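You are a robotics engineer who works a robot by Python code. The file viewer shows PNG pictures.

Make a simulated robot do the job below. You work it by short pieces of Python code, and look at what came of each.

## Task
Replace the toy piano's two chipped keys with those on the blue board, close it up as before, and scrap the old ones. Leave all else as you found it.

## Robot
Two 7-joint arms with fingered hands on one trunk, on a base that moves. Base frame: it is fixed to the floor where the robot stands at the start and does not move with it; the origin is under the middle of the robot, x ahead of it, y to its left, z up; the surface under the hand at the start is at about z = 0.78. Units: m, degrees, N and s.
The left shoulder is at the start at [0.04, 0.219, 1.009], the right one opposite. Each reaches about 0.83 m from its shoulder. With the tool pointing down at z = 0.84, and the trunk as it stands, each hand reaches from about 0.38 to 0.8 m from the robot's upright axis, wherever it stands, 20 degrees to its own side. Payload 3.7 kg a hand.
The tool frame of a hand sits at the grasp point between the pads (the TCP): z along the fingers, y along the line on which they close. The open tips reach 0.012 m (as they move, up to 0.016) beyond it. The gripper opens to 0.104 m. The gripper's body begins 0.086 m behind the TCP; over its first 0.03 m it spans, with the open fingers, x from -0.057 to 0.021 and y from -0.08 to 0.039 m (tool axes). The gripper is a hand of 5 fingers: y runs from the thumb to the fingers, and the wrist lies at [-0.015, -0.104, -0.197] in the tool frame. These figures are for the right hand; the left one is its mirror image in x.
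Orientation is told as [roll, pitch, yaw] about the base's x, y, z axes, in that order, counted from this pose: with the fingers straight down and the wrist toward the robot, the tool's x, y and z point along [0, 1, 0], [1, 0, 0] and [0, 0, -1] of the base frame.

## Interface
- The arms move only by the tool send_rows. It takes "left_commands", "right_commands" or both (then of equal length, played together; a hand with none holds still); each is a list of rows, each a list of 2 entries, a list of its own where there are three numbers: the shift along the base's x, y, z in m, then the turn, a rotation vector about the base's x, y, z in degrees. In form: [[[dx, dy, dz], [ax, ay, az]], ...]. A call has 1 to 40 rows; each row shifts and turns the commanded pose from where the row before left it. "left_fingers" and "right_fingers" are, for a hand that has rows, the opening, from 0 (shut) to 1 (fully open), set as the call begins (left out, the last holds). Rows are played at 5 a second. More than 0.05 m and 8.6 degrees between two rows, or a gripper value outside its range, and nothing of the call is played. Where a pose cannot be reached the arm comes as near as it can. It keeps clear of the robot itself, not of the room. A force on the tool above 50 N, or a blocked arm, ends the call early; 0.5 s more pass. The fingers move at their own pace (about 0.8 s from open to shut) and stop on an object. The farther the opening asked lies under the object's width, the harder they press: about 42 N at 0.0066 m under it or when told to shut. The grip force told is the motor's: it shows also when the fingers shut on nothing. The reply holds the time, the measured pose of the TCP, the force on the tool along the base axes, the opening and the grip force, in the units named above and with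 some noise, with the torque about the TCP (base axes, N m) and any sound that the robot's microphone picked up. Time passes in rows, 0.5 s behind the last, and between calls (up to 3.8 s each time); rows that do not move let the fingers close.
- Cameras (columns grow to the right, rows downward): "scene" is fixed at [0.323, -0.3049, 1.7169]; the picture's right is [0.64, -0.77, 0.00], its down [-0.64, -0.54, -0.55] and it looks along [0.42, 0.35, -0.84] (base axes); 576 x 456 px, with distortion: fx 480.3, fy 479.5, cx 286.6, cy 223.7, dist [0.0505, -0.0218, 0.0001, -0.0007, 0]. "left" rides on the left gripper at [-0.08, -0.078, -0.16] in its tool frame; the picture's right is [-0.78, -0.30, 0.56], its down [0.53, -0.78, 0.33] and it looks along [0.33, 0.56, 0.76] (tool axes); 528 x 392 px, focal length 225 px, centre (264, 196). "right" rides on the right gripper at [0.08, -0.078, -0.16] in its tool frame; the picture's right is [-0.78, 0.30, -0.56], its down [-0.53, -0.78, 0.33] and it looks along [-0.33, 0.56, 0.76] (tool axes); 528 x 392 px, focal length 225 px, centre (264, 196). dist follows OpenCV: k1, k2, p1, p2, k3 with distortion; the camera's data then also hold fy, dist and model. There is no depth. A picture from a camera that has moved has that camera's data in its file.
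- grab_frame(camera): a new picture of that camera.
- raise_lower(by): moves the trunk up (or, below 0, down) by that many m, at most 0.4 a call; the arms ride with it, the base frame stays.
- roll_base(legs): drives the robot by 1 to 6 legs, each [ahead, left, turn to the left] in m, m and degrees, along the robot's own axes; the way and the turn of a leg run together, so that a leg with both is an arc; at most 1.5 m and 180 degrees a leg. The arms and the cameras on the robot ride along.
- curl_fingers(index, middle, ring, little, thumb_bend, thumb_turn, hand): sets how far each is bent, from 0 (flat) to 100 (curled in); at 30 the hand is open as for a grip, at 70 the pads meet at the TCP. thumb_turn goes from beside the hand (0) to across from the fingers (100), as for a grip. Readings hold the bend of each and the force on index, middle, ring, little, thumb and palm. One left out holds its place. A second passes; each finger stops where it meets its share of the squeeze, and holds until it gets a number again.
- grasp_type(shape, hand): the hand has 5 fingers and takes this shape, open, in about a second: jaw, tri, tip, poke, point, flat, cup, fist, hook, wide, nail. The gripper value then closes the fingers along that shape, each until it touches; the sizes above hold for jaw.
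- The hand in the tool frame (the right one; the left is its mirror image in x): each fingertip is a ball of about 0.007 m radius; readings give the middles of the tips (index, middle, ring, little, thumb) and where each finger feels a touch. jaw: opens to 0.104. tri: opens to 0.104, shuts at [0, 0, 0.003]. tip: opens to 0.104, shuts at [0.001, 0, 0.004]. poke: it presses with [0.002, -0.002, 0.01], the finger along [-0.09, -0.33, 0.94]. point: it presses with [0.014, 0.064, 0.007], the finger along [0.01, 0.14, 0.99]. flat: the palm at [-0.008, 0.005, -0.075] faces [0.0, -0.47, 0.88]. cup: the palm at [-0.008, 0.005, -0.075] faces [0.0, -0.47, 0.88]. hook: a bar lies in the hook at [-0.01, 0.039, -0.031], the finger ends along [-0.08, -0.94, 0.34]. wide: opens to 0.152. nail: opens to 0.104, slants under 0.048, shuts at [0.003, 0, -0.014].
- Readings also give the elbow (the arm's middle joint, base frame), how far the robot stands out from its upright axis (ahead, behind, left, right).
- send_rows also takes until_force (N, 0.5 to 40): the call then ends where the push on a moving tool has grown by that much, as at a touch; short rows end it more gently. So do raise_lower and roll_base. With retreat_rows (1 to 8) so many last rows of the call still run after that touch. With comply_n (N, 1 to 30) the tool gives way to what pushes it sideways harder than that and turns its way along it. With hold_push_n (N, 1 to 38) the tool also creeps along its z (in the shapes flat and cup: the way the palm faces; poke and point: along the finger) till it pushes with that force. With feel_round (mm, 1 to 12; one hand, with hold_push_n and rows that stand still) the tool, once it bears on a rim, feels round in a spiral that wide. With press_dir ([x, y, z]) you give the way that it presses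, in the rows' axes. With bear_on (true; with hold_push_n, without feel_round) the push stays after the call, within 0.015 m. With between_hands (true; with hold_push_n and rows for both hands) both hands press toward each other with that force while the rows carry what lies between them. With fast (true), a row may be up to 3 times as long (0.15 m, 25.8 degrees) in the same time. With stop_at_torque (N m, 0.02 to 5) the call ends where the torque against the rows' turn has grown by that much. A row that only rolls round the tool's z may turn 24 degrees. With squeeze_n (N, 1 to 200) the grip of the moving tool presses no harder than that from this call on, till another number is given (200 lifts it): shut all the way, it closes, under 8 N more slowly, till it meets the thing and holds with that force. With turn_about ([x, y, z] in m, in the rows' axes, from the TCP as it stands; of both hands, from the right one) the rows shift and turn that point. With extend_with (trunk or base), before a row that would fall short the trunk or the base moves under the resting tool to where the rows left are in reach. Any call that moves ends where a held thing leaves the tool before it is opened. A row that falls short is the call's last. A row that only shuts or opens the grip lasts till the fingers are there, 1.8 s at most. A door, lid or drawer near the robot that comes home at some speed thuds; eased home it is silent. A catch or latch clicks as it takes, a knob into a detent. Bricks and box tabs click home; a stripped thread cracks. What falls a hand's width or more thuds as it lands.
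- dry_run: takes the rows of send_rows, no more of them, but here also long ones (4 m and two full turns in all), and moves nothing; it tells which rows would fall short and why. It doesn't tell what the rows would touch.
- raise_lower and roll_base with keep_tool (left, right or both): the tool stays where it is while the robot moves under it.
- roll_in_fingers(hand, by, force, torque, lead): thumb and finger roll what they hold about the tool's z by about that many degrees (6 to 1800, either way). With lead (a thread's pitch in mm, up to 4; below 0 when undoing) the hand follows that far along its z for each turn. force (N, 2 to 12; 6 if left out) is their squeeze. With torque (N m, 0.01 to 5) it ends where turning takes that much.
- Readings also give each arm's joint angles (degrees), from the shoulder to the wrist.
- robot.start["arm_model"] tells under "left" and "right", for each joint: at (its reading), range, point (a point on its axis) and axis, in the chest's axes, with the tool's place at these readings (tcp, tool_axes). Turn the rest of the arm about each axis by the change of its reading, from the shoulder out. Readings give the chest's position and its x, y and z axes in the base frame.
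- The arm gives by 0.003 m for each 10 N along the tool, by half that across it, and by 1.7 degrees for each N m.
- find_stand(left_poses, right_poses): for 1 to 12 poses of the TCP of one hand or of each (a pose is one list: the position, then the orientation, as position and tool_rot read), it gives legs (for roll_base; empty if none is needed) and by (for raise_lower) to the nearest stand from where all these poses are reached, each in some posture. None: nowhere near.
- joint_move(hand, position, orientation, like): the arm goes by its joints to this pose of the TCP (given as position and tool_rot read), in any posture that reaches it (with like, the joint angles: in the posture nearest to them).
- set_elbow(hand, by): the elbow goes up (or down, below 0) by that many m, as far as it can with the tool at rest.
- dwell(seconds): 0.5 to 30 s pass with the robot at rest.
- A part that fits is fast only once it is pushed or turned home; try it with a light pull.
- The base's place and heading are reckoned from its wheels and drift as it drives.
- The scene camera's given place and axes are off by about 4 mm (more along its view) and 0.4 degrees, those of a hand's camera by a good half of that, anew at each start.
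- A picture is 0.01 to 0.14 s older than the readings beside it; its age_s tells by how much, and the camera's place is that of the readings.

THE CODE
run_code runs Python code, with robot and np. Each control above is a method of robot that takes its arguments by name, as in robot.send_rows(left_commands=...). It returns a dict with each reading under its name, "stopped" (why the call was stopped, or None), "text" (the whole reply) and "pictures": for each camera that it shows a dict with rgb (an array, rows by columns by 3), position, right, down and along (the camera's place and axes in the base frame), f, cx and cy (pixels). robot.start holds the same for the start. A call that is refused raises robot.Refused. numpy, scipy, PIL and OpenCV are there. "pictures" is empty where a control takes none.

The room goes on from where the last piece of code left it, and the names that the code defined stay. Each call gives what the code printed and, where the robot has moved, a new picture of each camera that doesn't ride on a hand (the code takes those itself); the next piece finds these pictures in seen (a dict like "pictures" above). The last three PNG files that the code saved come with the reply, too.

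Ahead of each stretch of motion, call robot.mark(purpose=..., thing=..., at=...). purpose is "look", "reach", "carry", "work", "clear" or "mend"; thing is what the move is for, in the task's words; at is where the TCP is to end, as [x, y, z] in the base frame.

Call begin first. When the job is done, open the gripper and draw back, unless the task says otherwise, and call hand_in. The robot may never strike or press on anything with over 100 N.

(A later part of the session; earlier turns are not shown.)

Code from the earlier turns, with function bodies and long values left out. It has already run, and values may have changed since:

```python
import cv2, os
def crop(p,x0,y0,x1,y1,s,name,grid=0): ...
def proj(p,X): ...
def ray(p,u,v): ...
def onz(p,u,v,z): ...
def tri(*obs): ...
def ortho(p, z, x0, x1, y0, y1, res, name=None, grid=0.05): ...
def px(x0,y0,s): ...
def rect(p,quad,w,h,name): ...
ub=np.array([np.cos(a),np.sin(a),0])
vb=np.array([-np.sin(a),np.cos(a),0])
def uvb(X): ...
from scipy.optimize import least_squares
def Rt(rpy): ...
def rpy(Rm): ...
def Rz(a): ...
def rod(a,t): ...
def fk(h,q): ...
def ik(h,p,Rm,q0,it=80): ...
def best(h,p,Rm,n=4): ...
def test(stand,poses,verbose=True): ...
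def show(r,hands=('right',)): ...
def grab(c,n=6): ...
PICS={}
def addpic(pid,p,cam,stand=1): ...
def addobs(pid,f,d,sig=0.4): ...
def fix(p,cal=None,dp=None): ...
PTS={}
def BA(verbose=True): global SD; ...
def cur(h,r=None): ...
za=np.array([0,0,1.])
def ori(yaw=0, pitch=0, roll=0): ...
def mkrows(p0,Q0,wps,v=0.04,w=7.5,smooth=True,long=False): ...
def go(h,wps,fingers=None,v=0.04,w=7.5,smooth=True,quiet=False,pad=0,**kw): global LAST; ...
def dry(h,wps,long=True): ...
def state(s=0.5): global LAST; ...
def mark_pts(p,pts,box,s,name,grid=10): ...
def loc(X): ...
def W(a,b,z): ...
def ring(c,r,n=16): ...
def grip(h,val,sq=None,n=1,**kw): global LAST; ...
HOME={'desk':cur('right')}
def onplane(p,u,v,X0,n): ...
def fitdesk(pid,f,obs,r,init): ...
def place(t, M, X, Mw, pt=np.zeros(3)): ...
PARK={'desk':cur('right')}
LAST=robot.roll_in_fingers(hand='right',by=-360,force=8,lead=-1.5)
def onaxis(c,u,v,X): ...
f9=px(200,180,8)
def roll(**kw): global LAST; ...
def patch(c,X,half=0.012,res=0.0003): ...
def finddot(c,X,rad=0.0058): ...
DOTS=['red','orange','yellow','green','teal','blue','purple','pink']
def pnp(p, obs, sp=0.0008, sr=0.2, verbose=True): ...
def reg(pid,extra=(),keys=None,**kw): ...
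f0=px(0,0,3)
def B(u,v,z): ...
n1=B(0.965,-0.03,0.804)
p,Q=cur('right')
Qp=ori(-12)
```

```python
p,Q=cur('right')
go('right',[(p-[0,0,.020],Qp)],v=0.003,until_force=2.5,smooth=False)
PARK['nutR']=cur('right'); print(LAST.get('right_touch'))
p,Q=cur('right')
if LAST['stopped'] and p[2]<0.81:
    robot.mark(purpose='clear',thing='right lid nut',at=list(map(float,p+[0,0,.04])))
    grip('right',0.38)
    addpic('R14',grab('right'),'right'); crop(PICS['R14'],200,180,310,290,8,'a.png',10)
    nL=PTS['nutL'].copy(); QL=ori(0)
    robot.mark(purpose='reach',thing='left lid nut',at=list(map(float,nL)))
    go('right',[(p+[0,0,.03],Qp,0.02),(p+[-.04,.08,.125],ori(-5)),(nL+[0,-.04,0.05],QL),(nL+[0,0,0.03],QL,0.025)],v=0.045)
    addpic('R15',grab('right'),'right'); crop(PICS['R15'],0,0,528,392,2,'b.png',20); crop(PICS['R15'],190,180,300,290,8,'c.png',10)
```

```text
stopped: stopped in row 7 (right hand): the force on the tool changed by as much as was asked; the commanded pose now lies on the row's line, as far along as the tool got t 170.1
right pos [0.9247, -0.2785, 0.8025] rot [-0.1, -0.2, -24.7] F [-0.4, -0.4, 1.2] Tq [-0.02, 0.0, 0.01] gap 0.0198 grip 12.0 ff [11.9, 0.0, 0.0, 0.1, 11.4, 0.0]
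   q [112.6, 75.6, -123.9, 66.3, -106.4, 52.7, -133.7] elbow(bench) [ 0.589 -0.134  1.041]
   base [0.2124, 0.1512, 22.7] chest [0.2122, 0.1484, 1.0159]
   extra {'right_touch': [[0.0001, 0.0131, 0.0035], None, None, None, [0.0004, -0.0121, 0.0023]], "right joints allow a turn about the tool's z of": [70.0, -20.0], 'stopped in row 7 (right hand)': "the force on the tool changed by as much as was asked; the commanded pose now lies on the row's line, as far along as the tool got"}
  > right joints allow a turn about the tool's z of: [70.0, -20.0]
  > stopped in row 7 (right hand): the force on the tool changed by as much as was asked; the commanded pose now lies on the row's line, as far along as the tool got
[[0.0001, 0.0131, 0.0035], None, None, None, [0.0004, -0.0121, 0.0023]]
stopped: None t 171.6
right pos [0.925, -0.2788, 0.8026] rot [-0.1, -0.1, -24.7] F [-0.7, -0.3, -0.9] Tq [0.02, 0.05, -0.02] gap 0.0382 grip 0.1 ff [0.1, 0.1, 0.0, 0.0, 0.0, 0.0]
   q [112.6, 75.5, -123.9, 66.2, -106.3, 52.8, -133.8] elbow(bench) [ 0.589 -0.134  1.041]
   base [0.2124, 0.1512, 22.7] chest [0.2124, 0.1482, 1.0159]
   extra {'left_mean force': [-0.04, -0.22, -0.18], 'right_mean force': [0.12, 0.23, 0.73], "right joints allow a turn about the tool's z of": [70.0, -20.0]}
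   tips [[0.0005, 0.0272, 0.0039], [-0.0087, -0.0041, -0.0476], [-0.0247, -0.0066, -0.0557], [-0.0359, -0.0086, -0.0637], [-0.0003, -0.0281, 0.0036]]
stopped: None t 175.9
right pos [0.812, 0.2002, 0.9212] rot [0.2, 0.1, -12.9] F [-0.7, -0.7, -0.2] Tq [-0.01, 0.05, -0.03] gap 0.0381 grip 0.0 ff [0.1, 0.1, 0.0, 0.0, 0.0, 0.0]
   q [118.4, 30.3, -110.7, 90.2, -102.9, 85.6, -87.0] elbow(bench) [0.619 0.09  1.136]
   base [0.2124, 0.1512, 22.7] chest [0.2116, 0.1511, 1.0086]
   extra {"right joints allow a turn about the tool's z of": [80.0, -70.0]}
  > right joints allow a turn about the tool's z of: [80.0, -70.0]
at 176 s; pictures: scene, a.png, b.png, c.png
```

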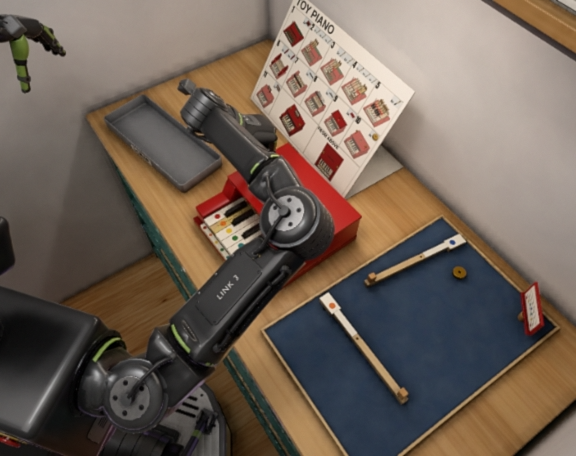

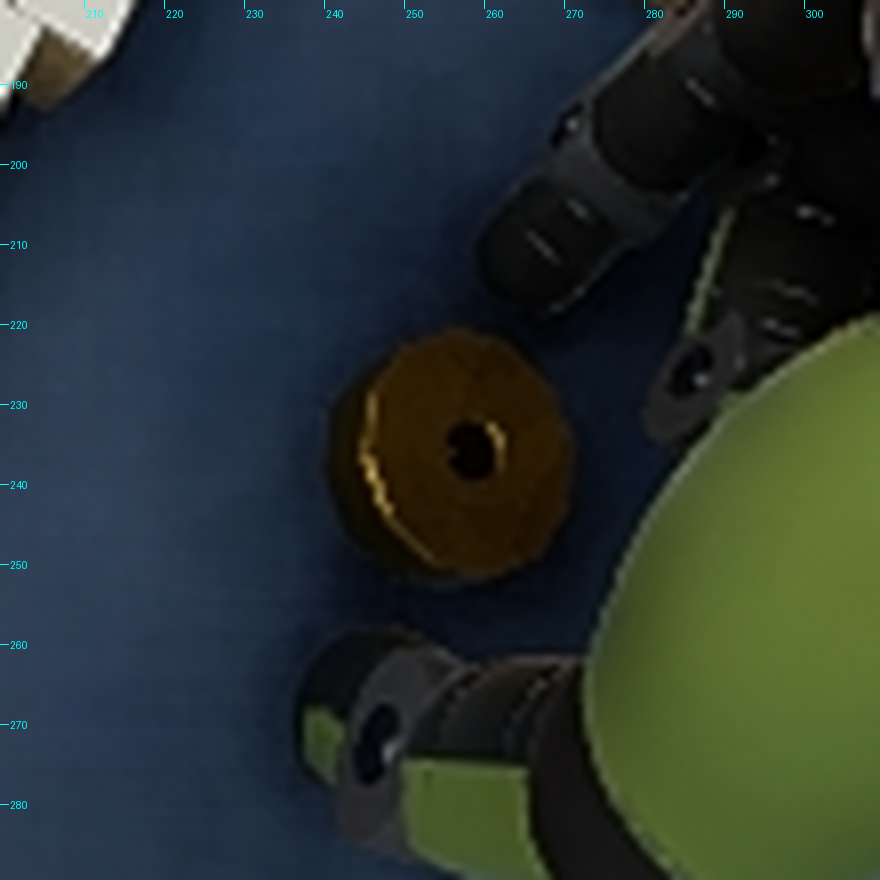

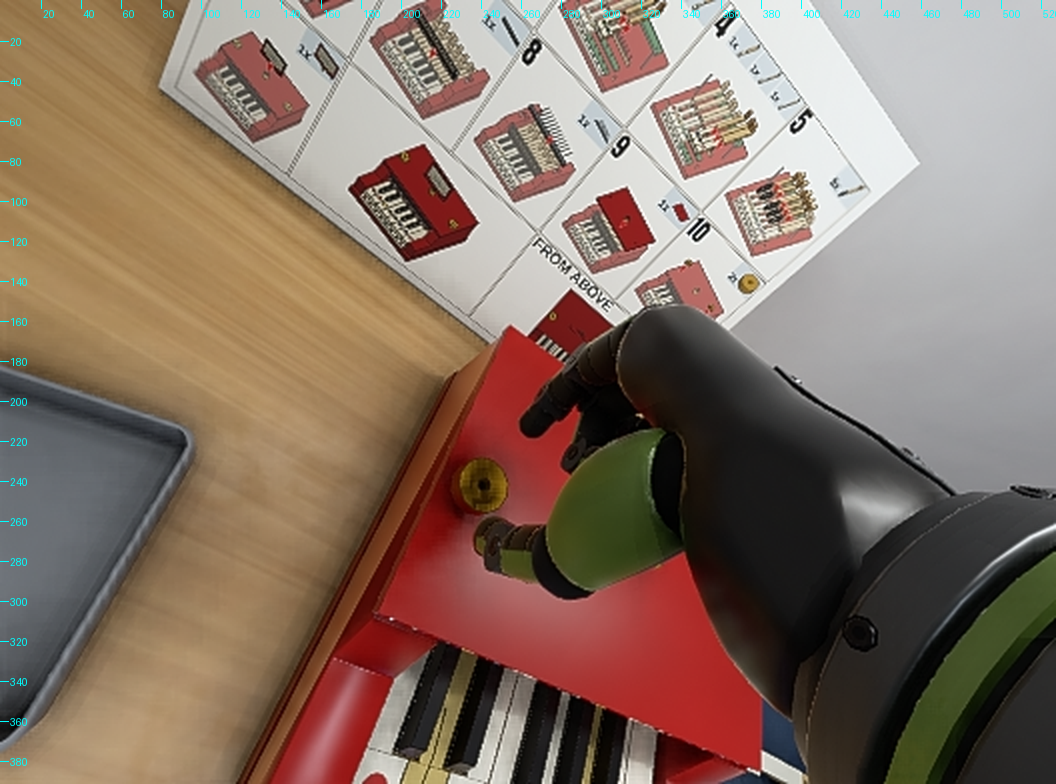

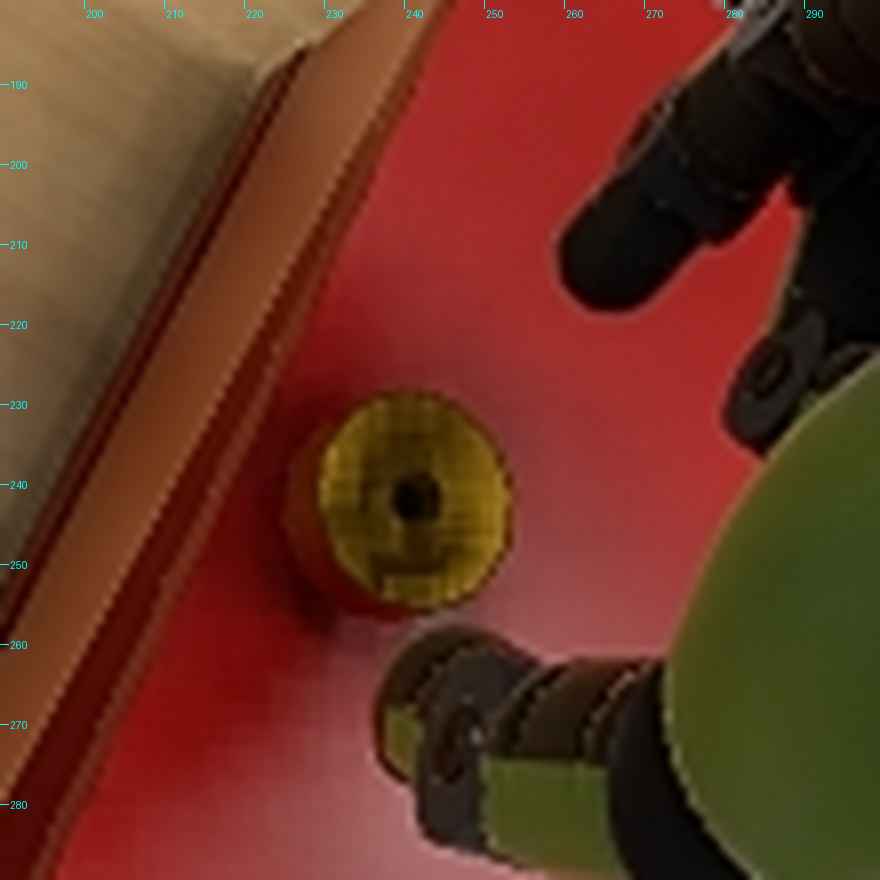

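```python
X=onz(fix(PICS['R15']),*px(190,180,8)(416,498),PTS['nutL'][2]); print(X,PTS['nutL'])
gL=(X+PTS['nutL'])/2*[1,1,0]+[0,0,0.8895]-QL@[0.0005,0,0]
go('right',[(gL,QL)],v=0.01,until_force=4,smooth=False)
HOME['nutL']=cur('right')
addpic('R16',grab('right'),'right'); crop(PICS['R16'],200,180,310,290,8,'a.png',10)
robot.mark(purpose='work',thing='left lid nut: undo',at=list(map(float,gL+[0,0,.01])))
roll(by=-1800,force=8,lead=-1.0)
addpic('R17',grab('right'),'right'); crop(PICS['R17'],200,180,310,290,8,'b.png',10); crop(PICS['R17'],0,0,528,392,2,'c.png',20)
```

```text
[0.8121 0.2024 0.8903] [0.8117 0.1999 0.8903]
stopped: None t 177.6
right pos [0.8113, 0.2007, 0.889] rot [0.2, 0.1, -12.9] F [-0.3, 0.0, 0.3] Tq [-0.02, 0.01, 0.03] gap 0.0381 grip 0.0 ff [0.0, 0.0, 0.1, 0.0, 0.0, 0.0]
   q [115.5, 30.7, -112.1, 92.1, -105.6, 83.5, -84.0] elbow(bench) [0.624 0.09  1.124]
   base [0.2124, 0.1512, 22.7] chest [0.2116, 0.1511, 1.0086]
   extra {"right joints allow a turn about the tool's z of": [90.0, -70.0]}
  > right joints allow a turn about the tool's z of: [90.0, -70.0]
stopped: None t 249.3
right pos [0.811, 0.2014, 0.8925] rot [-0.9, 0.2, 37.5] F [0.6, 0.5, 0.1] Tq [0.03, 0.0, -0.01] gap 0.0319 grip 0.1 ff [0.0, 0.0, 0.0, 0.0, 0.1, 0.0]
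   q [108.8, 44.7, -101.5, 94.6, -99.7, 61.4, -140.8] elbow(bench) [0.638 0.022 1.083]
   base [0.2124, 0.1512, 22.7] chest [0.2116, 0.1508, 1.0086]
   extra {'left_mean force': [0.15, 0.06, 0.14], 'right_mean force': [-0.36, 0.08, -0.09], 'fingers rolled': -590.0, 'strokes': 7}
   tips [[0.0007, 0.0228, 0.0038], [-0.0075, -0.0036, -0.0474], [-0.0255, -0.0072, -0.0546], [-0.0366, -0.0085, -0.0621], [-0.0001, -0.0236, 0.0028]]
at 249 s; pictures: scene, a.png, b.png, c.png
```

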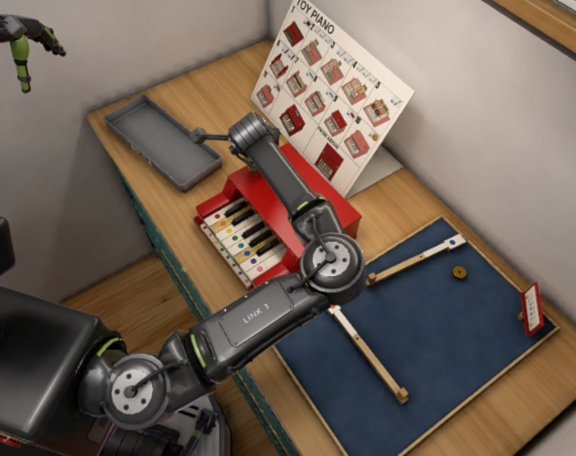

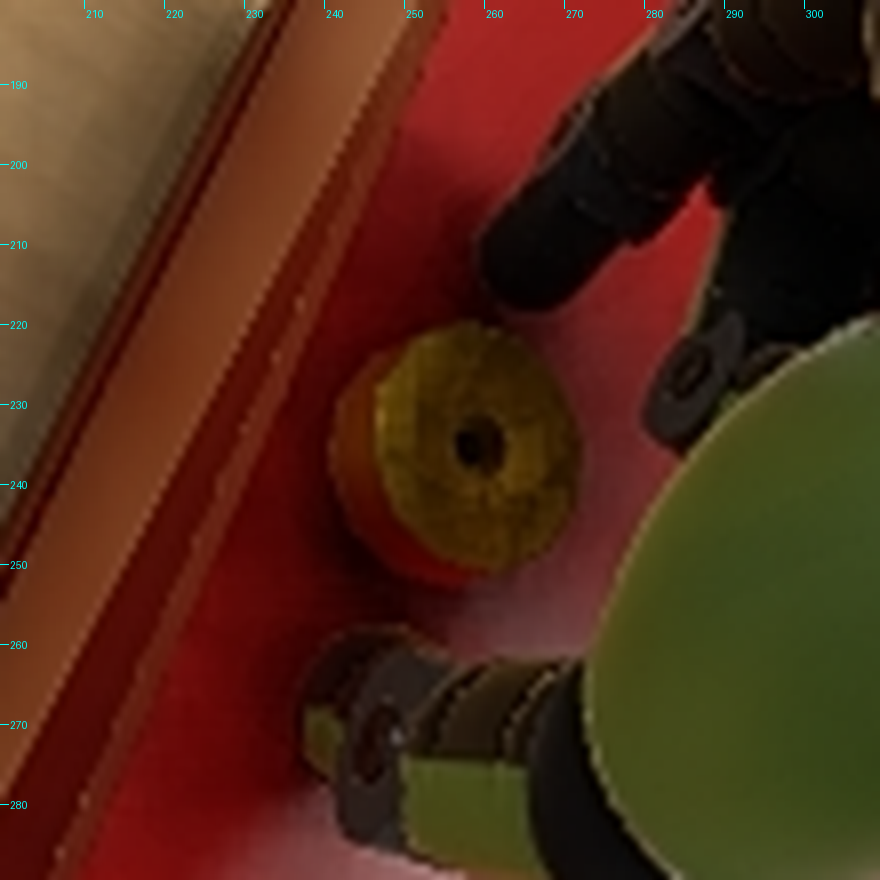

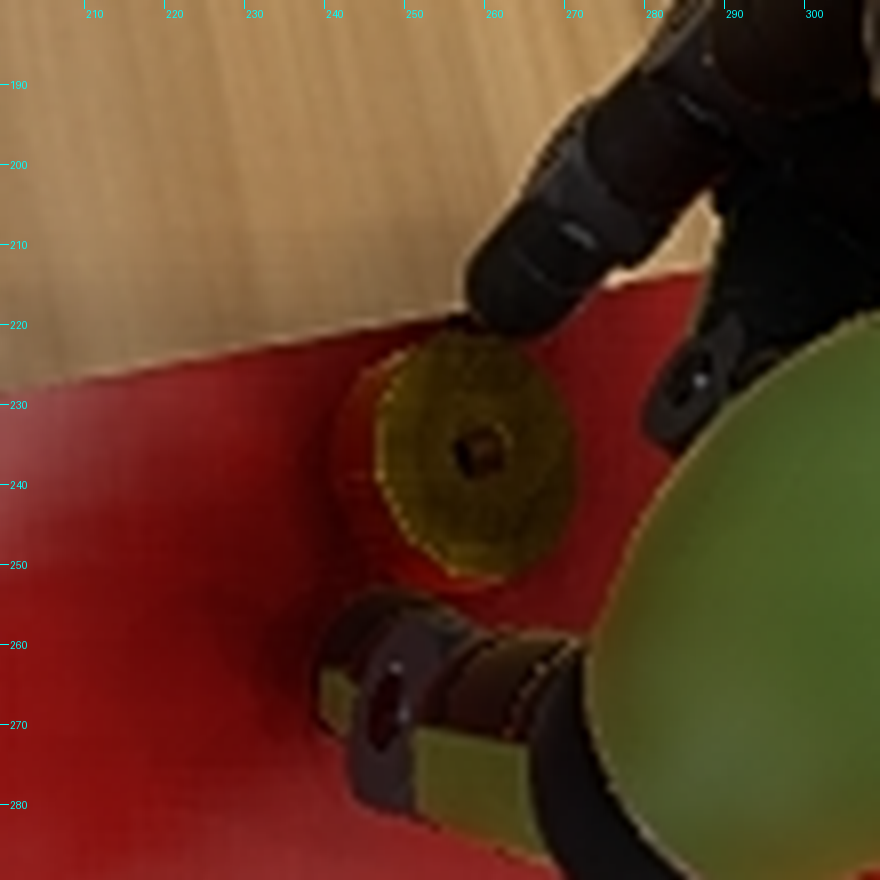

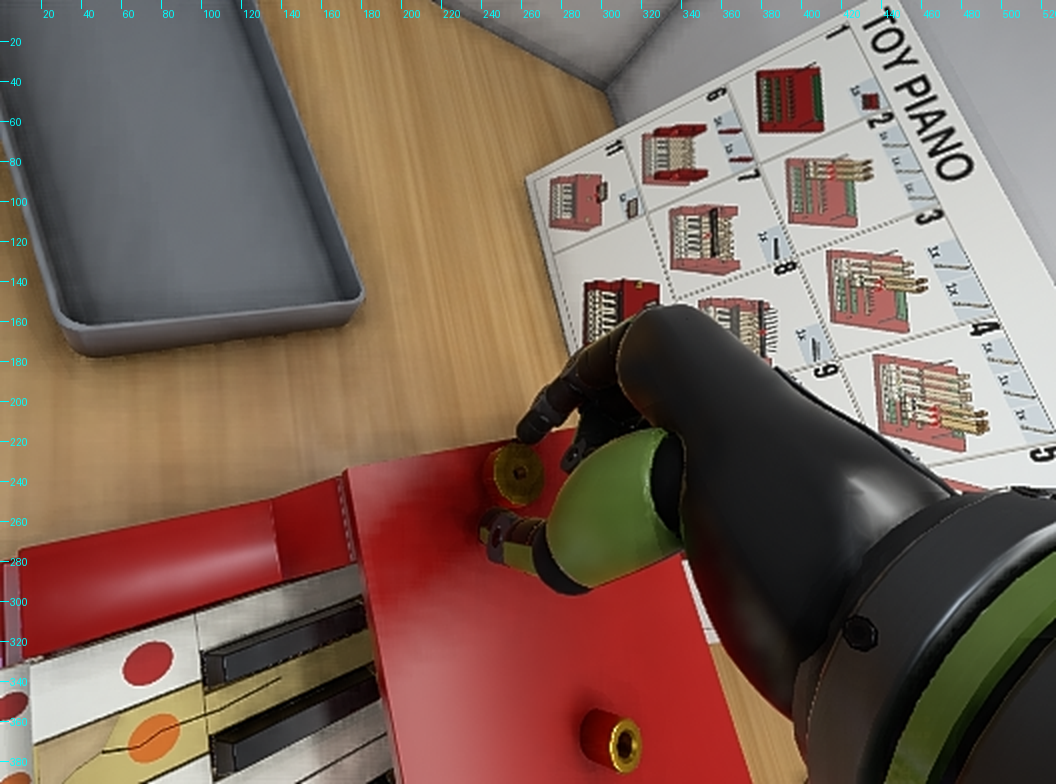

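```python
roll(by=-1440,force=7,lead=-1.0)
addpic('R17',grab('right'),'right'); crop(PICS['R17'],200,180,310,290,8,'b.png',10)
```

```text
stopped: None t 319.7
right pos [0.8129, 0.2007, 0.8958] rot [-1.6, 0.3, 37.6] F [0.5, 0.8, 0.1] Tq [-0.01, 0.02, -0.03] gap 0.0326 grip 0.1 ff [0.1, 0.1, 0.1, 0.0, 0.0, 0.0]
   q [110.4, 44.1, -103.2, 94.3, -98.9, 60.9, -140.9] elbow(bench) [0.638 0.021 1.088]
   base [0.2124, 0.1512, 22.7] chest [0.2116, 0.1508, 1.0086]
   extra {'left_mean force': [0.0, 0.12, -0.03], 'right_mean force': [-0.06, 0.02, -0.26], 'fingers rolled': -540.0, 'strokes': 7}
   tips [[0.0007, 0.0228, 0.0038], [-0.0089, -0.004, -0.0468], [-0.024, -0.007, -0.0561], [-0.0373, -0.0077, -0.0619], [-0.0001, -0.0236, 0.0028]]
at 320 s; pictures: scene, b.png
```

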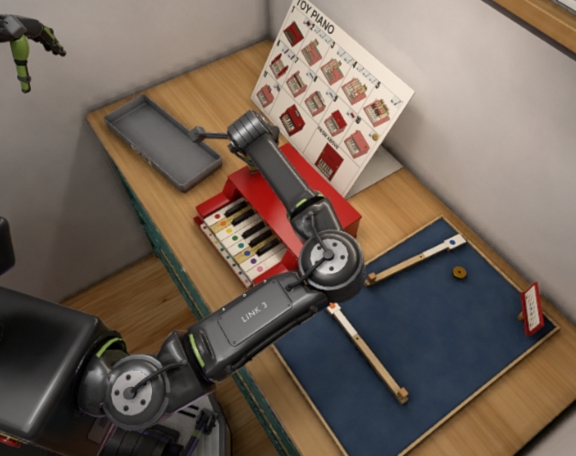

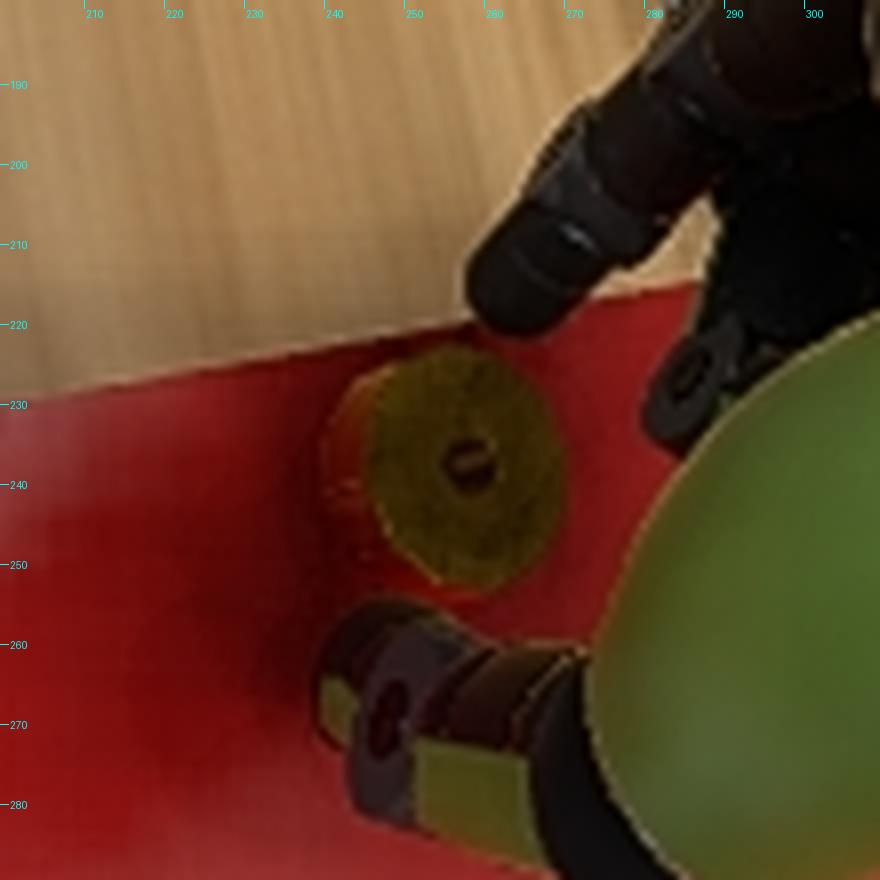

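```python
c=reg('R17'); print(onaxis(c,*f9(469,467),PTS['nutL']))
go('right',[(np.r_[0.8115,0.2005,0.8918],ori(50))],v=0.005,smooth=False)
roll(by=-720,force=7,lead=-1.0)
addpic('R17b',grab('right'),'right'); crop(PICS['R17b'],200,180,310,290,8,'b.png',10)
```

```text
pnp n=1 dpos [-0.8 -0.2  0.1] drot [-0.13 -0.18 -0.01] err [0.]
(np.float64(0.8940009703684348), array([0.0001, 0.0006, 0.    ]))
stopped: None t 321.0
right pos [0.8116, 0.2016, 0.8918] rot [0.1, -0.1, 37.2] F [0.5, 0.5, 0.3] Tq [0.01, 0.03, 0.02] gap 0.0326 grip 0.1 ff [0.0, 0.0, 0.1, 0.0, 0.0, 0.0]
   q [109.6, 44.7, -103.0, 94.8, -99.1, 59.8, -139.9] elbow(bench) [0.639 0.023 1.085]
   base [0.2124, 0.1512, 22.7] chest [0.2116, 0.1508, 1.0086]
   extra {"right joints allow a turn about the tool's z of": [140.0, -20.0]}
  > right joints allow a turn about the tool's z of: [140.0, -20.0]
stopped: None t 391.1
right pos [0.804, 0.2055, 0.8945] rot [-0.6, -0.8, 38.8] F [-1.1, 0.1, 0.3] Tq [0.03, -0.01, 0.02] gap 0.0245 grip 0.1 ff [0.4, 0.1, 0.0, 0.0, 0.3, 0.1]
   q [109.8, 45.1, -102.4, 96.6, -99.9, 59.8, -140.0] elbow(bench) [0.638 0.019 1.088]
   base [0.2124, 0.1512, 22.7] chest [0.2115, 0.1509, 1.0086]
   extra {'left_mean force': [-0.11, -0.04, 0.02], 'right_mean force': [-0.95, 1.32, 1.06], 'right_touch': [[-0.0044, 0.014, 0.0033], None, None, None, [-0.0043, -0.0098, 0.0034]], 'fingers rolled': -540.0, 'strokes': 7}
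   tips [[0.0011, 0.0186, 0.003], [-0.0077, -0.0023, -0.0585], [-0.0245, -0.0042, -0.0651], [-0.0373, -0.0046, -0.0707], [0.002, -0.0144, 0.0017]]
at 391 s; pictures: scene, b.png
```

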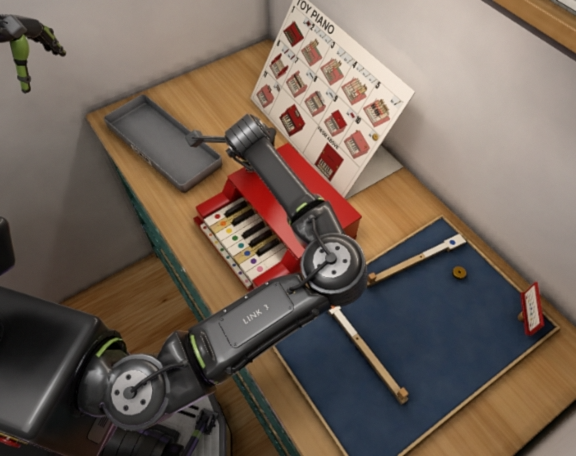

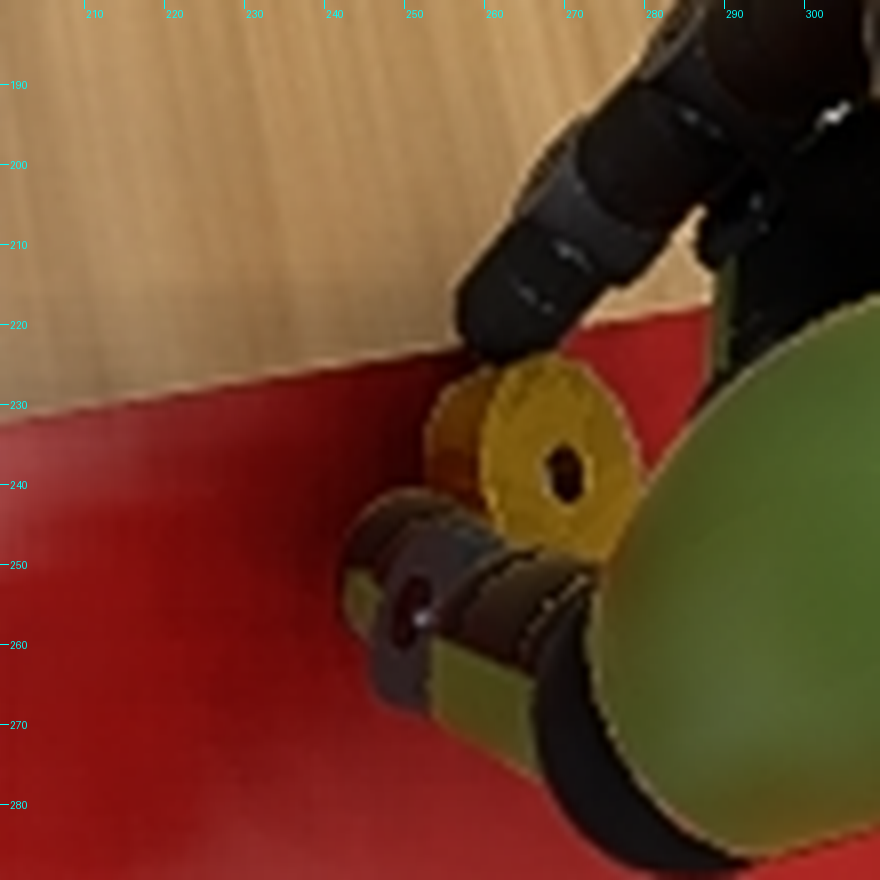

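```python
addpic('R17c',grab('right',12),'right')
mark_pts(fix(PICS['R17c']),[PTS[k] for k in ('post','lidBL','lidFL','lidFR','red','orange','nutL','cardBL')],(0,0,528,392),2,'a.png',20)
mark_pts(fix(PICS['R17c']),ring(PTS['nutL']+[0,0,.0046],.013)+ring(PTS['nutL']+[0,0,-.0074],.013)+[PTS['nutL']+[0,0,.0046]],(235,210,295,270),14,'b.png',5)
crop(grab('scene',12),305,220,332,247,24,'c.png',5)
```

```text
at 391 s; pictures: a.png, b.png, c.png
```

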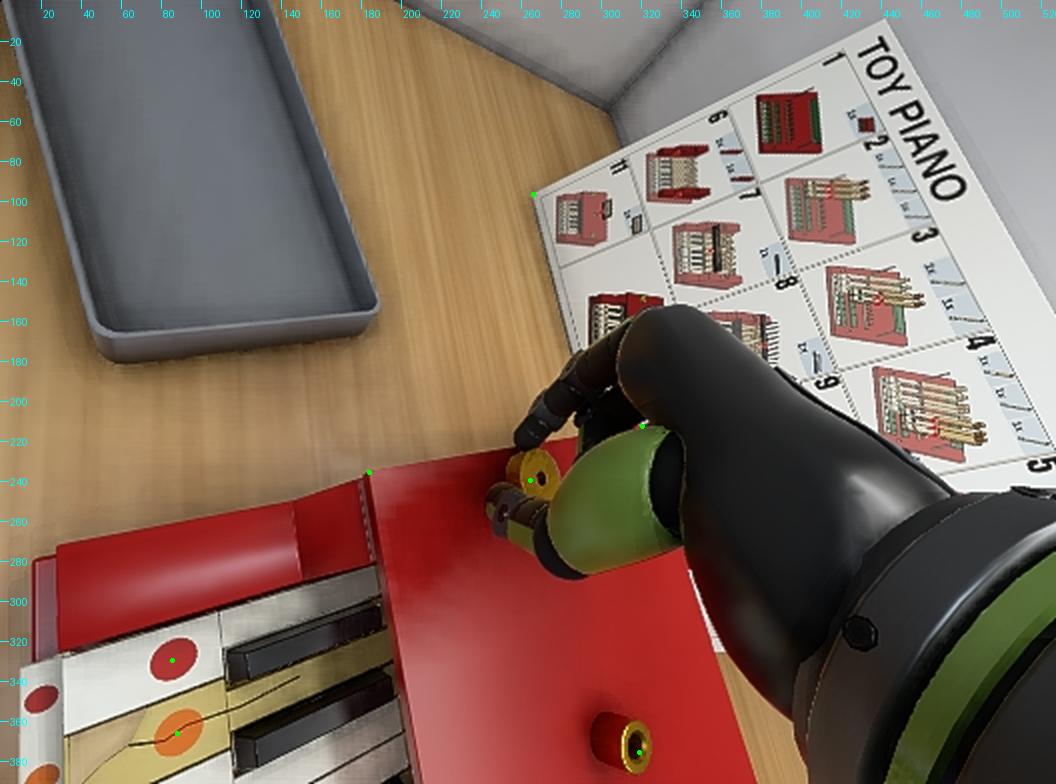

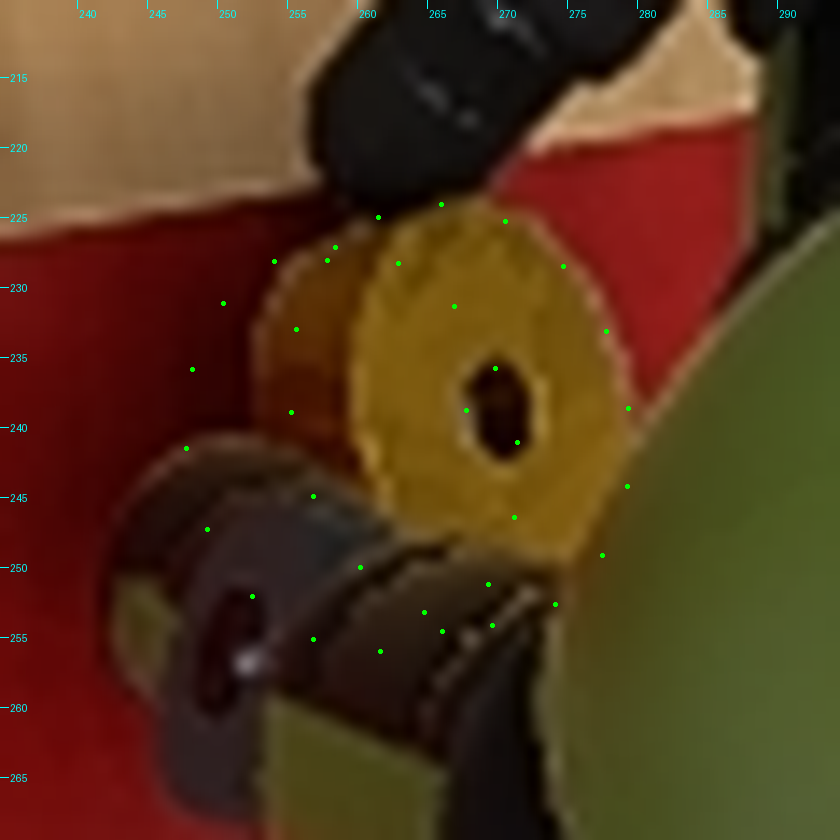

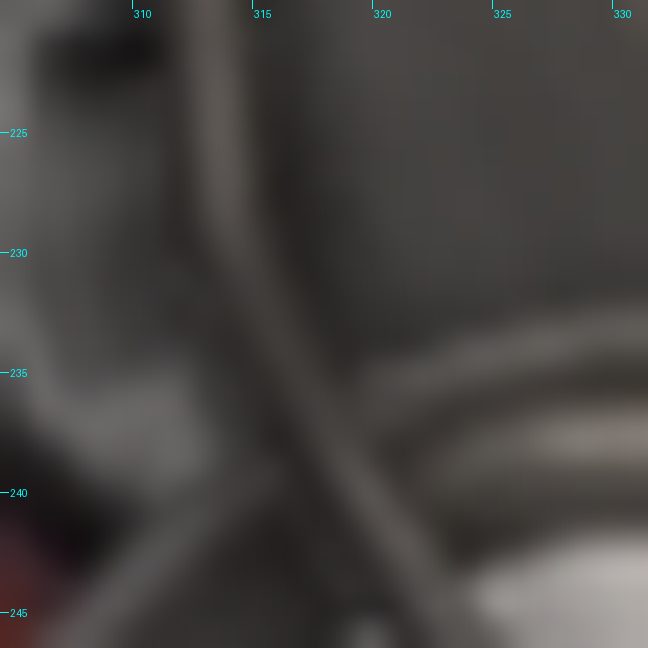

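```python
c=reg('R17c'); X=onz(c,*px(235,210,14)(502,408),0.8935); p,Q=cur('right'); print(X,Q.T@(X-p))
tgt=X+Q@[0.0012,0,0]; tgt[2]=0.8915
robot.mark(purpose='mend',thing='left lid nut, loose on its stud',at=list(map(float,tgt)))
go('right',[(tgt,ori(51))],fingers=0.38,v=0.003,smooth=False)
addpic('R18',grab('right'),'right'); crop(PICS['R18'],200,180,310,290,8,'a.png',10)
```

```text
pnp n=2 dpos [-0.3 -0.   0. ] drot [-0.04 -0.05  0.01] err [0. 0.]
[0.8149 0.1987 0.8935] [-0.0121  0.0042  0.0012]
stopped: None t 392.6
right pos [0.8156, 0.1985, 0.8905] rot [-0.1, -0.3, 38.1] F [0.2, 0.1, 0.6] Tq [-0.02, -0.01, -0.02] gap 0.0405 grip 0.1 ff [0.0, 0.0, 0.0, 0.0, 0.0, 0.1]
   q [109.1, 45.2, -102.3, 94.1, -98.5, 59.5, -142.3] elbow(bench) [0.64  0.018 1.078]
   base [0.2124, 0.1512, 22.7] chest [0.2116, 0.1508, 1.0086]
   extra {"right joints allow a turn about the tool's z of": [140.0, -10.0]}
  > right joints allow a turn about the tool's z of: [140.0, -10.0]
at 393 s; pictures: scene, a.png
```

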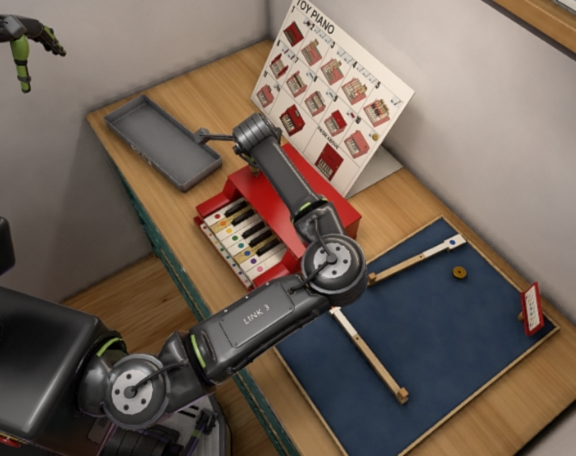

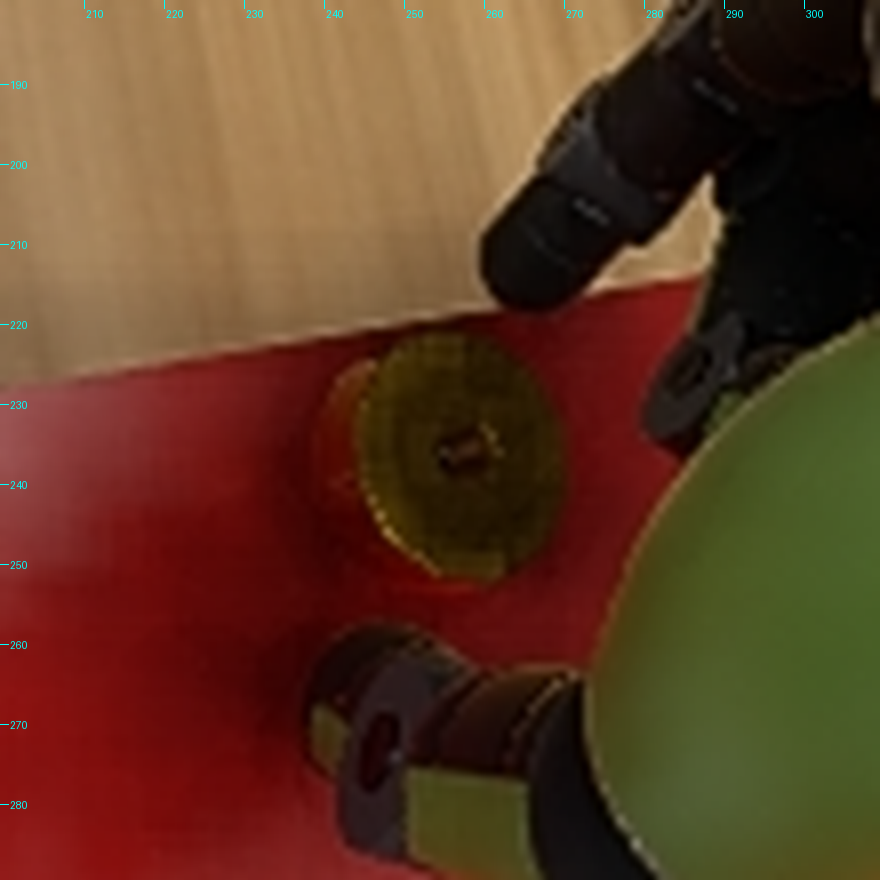

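```python
c=reg('R18'); print(onaxis(c,*f9(461,455),PTS['nutL']))
robot.mark(purpose='carry',thing='left lid nut, to the blue board',at=list(map(float,B(0.965,-0.085,0.803))))
go('right',[(np.r_[0.8122,0.2005,0.8925],ori(51))],v=0.005,smooth=False,quiet=True)
grip('right',0,9)
p,Q=cur('right')
go('right',[(p+[0,0,.012],Q)],v=0.002,until_force=2.5,smooth=False)
addpic('R18b',grab('right'),'right'); crop(PICS['R18b'],200,180,310,290,8,'a.png',10)
```

```text
pnp n=1 dpos [-0.6 -0.3  0.1] drot [-0.12 -0.12 -0.04] err [0.]
(np.float64(0.8949960538344873), array([0.0001, 0.0008, 0.    ]))
  > right joints allow a turn about the tool's z of: [140.0, -20.0]
stopped: None t 394.8
right pos [0.8124, 0.2013, 0.8931] rot [-0.1, 0.3, 38.3] F [0.7, 0.0, 0.4] Tq [0.05, 0.0, -0.02] gap 0.0215 grip 9.4 ff [7.9, 0.0, 0.0, 0.0, 6.9, 0.0]
   q [109.3, 44.7, -102.2, 94.1, -98.1, 60.3, -142.1] elbow(bench) [0.638 0.022 1.08 ]
   base [0.2124, 0.1512, 22.7] chest [0.2119, 0.1508, 1.0086]
   extra {'left_mean force': [-0.14, 0.01, 0.17], 'right_mean force': [0.6, 0.2, 0.09], 'right_touch': [[0.0012, 0.0112, 0.0043], None, None, None, [0.0004, -0.0142, 0.0022]], "right joints allow a turn about the tool's z of": [140.0, -20.0]}
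   tips [[0.0017, 0.0159, 0.0046], [-0.007, -0.0037, -0.0518], [-0.0248, -0.0074, -0.0603], [-0.036, -0.0069, -0.0655], [-0.0001, -0.019, 0.0019]]
stopped: None t 396.4
right pos [0.8115, 0.2018, 0.9058] rot [-0.1, 0.3, 38.4] F [0.5, 0.1, 0.2] Tq [0.0, 0.0, 0.01] gap 0.0214 grip 9.1 ff [7.7, 0.0, 0.0, 0.0, 7.7, 0.0]
   q [110.3, 44.6, -101.4, 93.5, -96.9, 61.6, -143.0] elbow(bench) [0.635 0.022 1.089]
   base [0.2124, 0.1512, 22.7] chest [0.2117, 0.1508, 1.0086]
   extra {'right_touch': [[-0.0002, 0.0109, 0.0039], None, None, None, [0.0002, -0.0138, 0.0032]], "right joints allow a turn about the tool's z of": [130.0, -10.0]}
  > right joints allow a turn about the tool's z of: [130.0, -10.0]
at 396 s; pictures: scene, a.png
```

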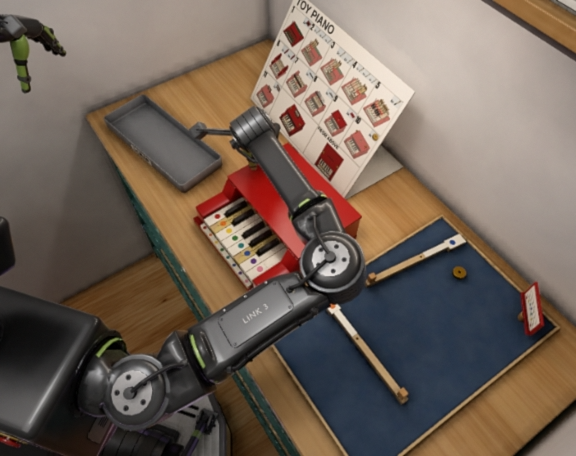

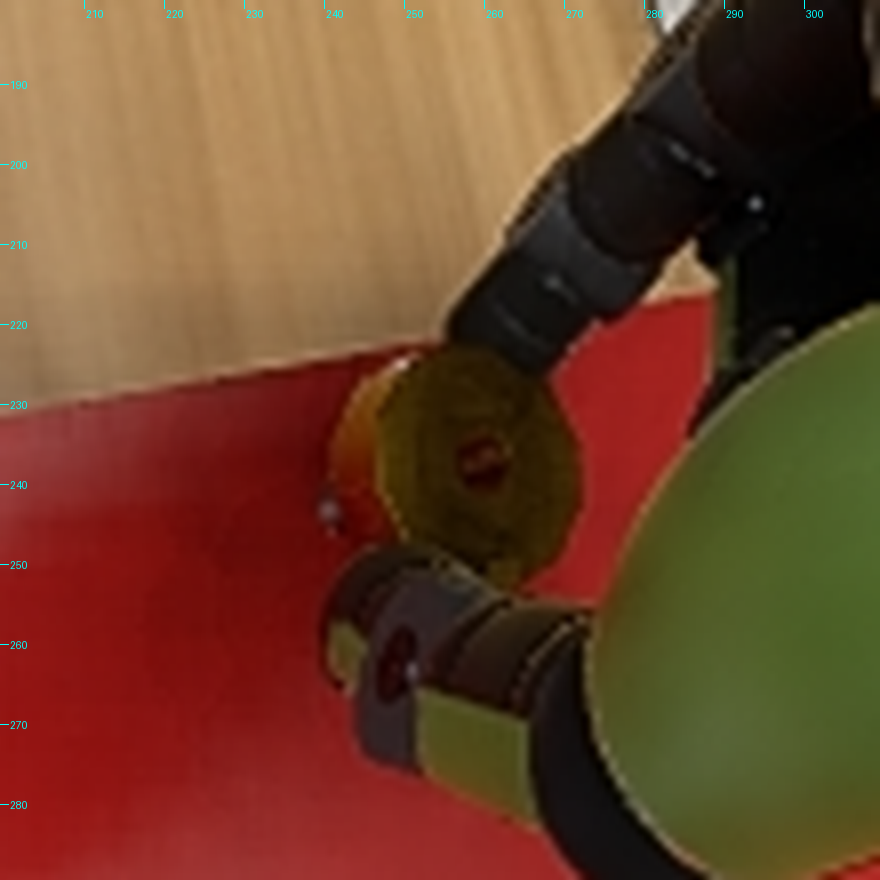

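```python
n2=B(0.965,-0.085,0.803); Qp2=ori(-17)
p,Q=cur('right')
go('right',[(p+[0,-.02,.028],ori(45),0.02),(W(0.05,-0.15,0.935),ori(10)),(n2+[-.01,.015,.05],Qp2),(n2+[0,0,.010],Qp2,0.02)],v=0.045)
p,Q=cur('right')
go('right',[(p-[0,0,.020],Qp2)],v=0.003,until_force=2.5,smooth=False)
PARK['nutL']=cur('right')
p,Q=cur('right')
if LAST['stopped'] and p[2]<0.81:
    robot.mark(purpose='clear',thing='left lid nut',at=list(map(float,p+[0,0,.04])))
    grip('right',0.38)
    addpic('R19',grab('right'),'right'); crop(PICS['R19'],130,130,330,310,5,'a.png',10)
    po=PTS['post'].copy()
    robot.mark(purpose='reach',thing='lid, by its brass post',at=list(map(float,po-[0,0,.005])))
    go('right',[(p+[0,0,.03],Qp2,0.02),(p+[-.04,.10,.13],ori(-8)),(po+[0,-.04,0.045],ori(0)),(po+[0,0,0.03],ori(0),0.025)],v=0.045)
    addpic('R20',grab('right'),'right'); crop(PICS['R20'],0,0,528,392,2,'b.png',20); crop(PICS['R20'],190,180,300,290,8,'c.png',10)
```

```text
stopped: None t 400.8
right pos [0.9105, -0.3319, 0.8124] rot [0.3, 0.0, -30.0] F [-0.1, -0.8, 0.1] Tq [-0.01, -0.01, 0.0] gap 0.021 grip 9.4 ff [7.6, 0.0, 0.0, 0.0, 7.6, 0.0]
   q [104.4, 80.1, -108.8, 62.9, -109.7, 57.3, -137.5] elbow(bench) [ 0.576 -0.153  1.026]
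   base [0.2124, 0.1512, 22.7] chest [0.2117, 0.1474, 1.0119]
   extra {'right_touch': [[-0.0002, 0.0105, 0.0039], None, None, None, [0.0002, -0.0138, 0.0018]], "right joints allow a turn about the tool's z of": [70.0, -20.0]}
  > right joints allow a turn about the tool's z of: [70.0, -20.0]
stopped: stopped in row 6 (right hand): the force on the tool changed by as much as was asked; the commanded pose now lies on the row's line, as far along as the tool got t 402.5
right pos [0.9095, -0.3326, 0.8013] rot [0.1, 0.0, -30.0] F [0.2, 0.3, 1.2] Tq [0.01, -0.01, -0.02] gap 0.0212 grip 8.9 ff [8.1, 0.1, 0.1, 0.1, 7.9, 0.0]
   q [102.7, 80.1, -109.1, 62.6, -109.3, 55.7, -137.0] elbow(bench) [ 0.575 -0.152  1.023]
   base [0.2124, 0.1512, 22.7] chest [0.2116, 0.1475, 1.0119]
   extra {'right_touch': [[0.0004, 0.0111, 0.0042], None, None, None, [-0.0007, -0.014, 0.0023]], "right joints allow a turn about the tool's z of": [70.0, -20.0], 'stopped in row 6 (right hand)': "the force on the tool changed by as much as was asked; the commanded pose now lies on the row's line, as far along as the tool got"}
  > right joints allow a turn about the tool's z of: [70.0, -20.0]
  > stopped in row 6 (right hand): the force on the tool changed by as much as was asked; the commanded pose now lies on the row's line, as far along as the tool got
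stopped: None t 403.8
right pos [0.9094, -0.3328, 0.801] rot [0.1, 0.0, -30.0] F [-0.7, 0.2, -0.3] Tq [-0.05, -0.02, 0.0] gap 0.0404 grip 0.1 ff [0.0, 0.0, 0.0, 0.1, 0.0, 0.0]
   q [102.7, 80.1, -109.1, 62.6, -109.3, 55.7, -137.0] elbow(bench) [ 0.575 -0.152  1.023]
   base [0.2124, 0.1512, 22.7] chest [0.2117, 0.1475, 1.0119]
   extra {'left_mean force': [-0.27, 0.14, 0.02], 'right_mean force': [-0.09, 0.34, 0.26], "right joints allow a turn about the tool's z of": [70.0, -20.0]}
   tips [[-0.0007, 0.0271, 0.0043], [-0.0089, -0.0042, -0.0477], [-0.0249, -0.007, -0.0585], [-0.0375, -0.0079, -0.0624], [0.0004, -0.0278, 0.0026]]
stopped: None t 407.7
right pos [0.8013, 0.0879, 0.9258] rot [-0.2, -0.2, -12.8] F [-0.5, 0.5, 0.2] Tq [-0.03, 0.0, 0.02] gap 0.0404 grip 0.0 ff [0.0, 0.0, 0.1, 0.0, 0.0, 0.0]
   q [113.1, 51.7, -99.1, 105.4, -111.2, 93.1, -94.2] elbow(bench) [ 0.627 -0.018  1.093]
   base [0.2124, 0.1512, 22.7] chest [0.2115, 0.1497, 1.0122]
   extra {"right joints allow a turn about the tool's z of": [110.0, -60.0]}
  > right joints allow a turn about the tool's z of: [110.0, -60.0]
at 408 s; pictures: scene, a.png, b.png, c.png
```

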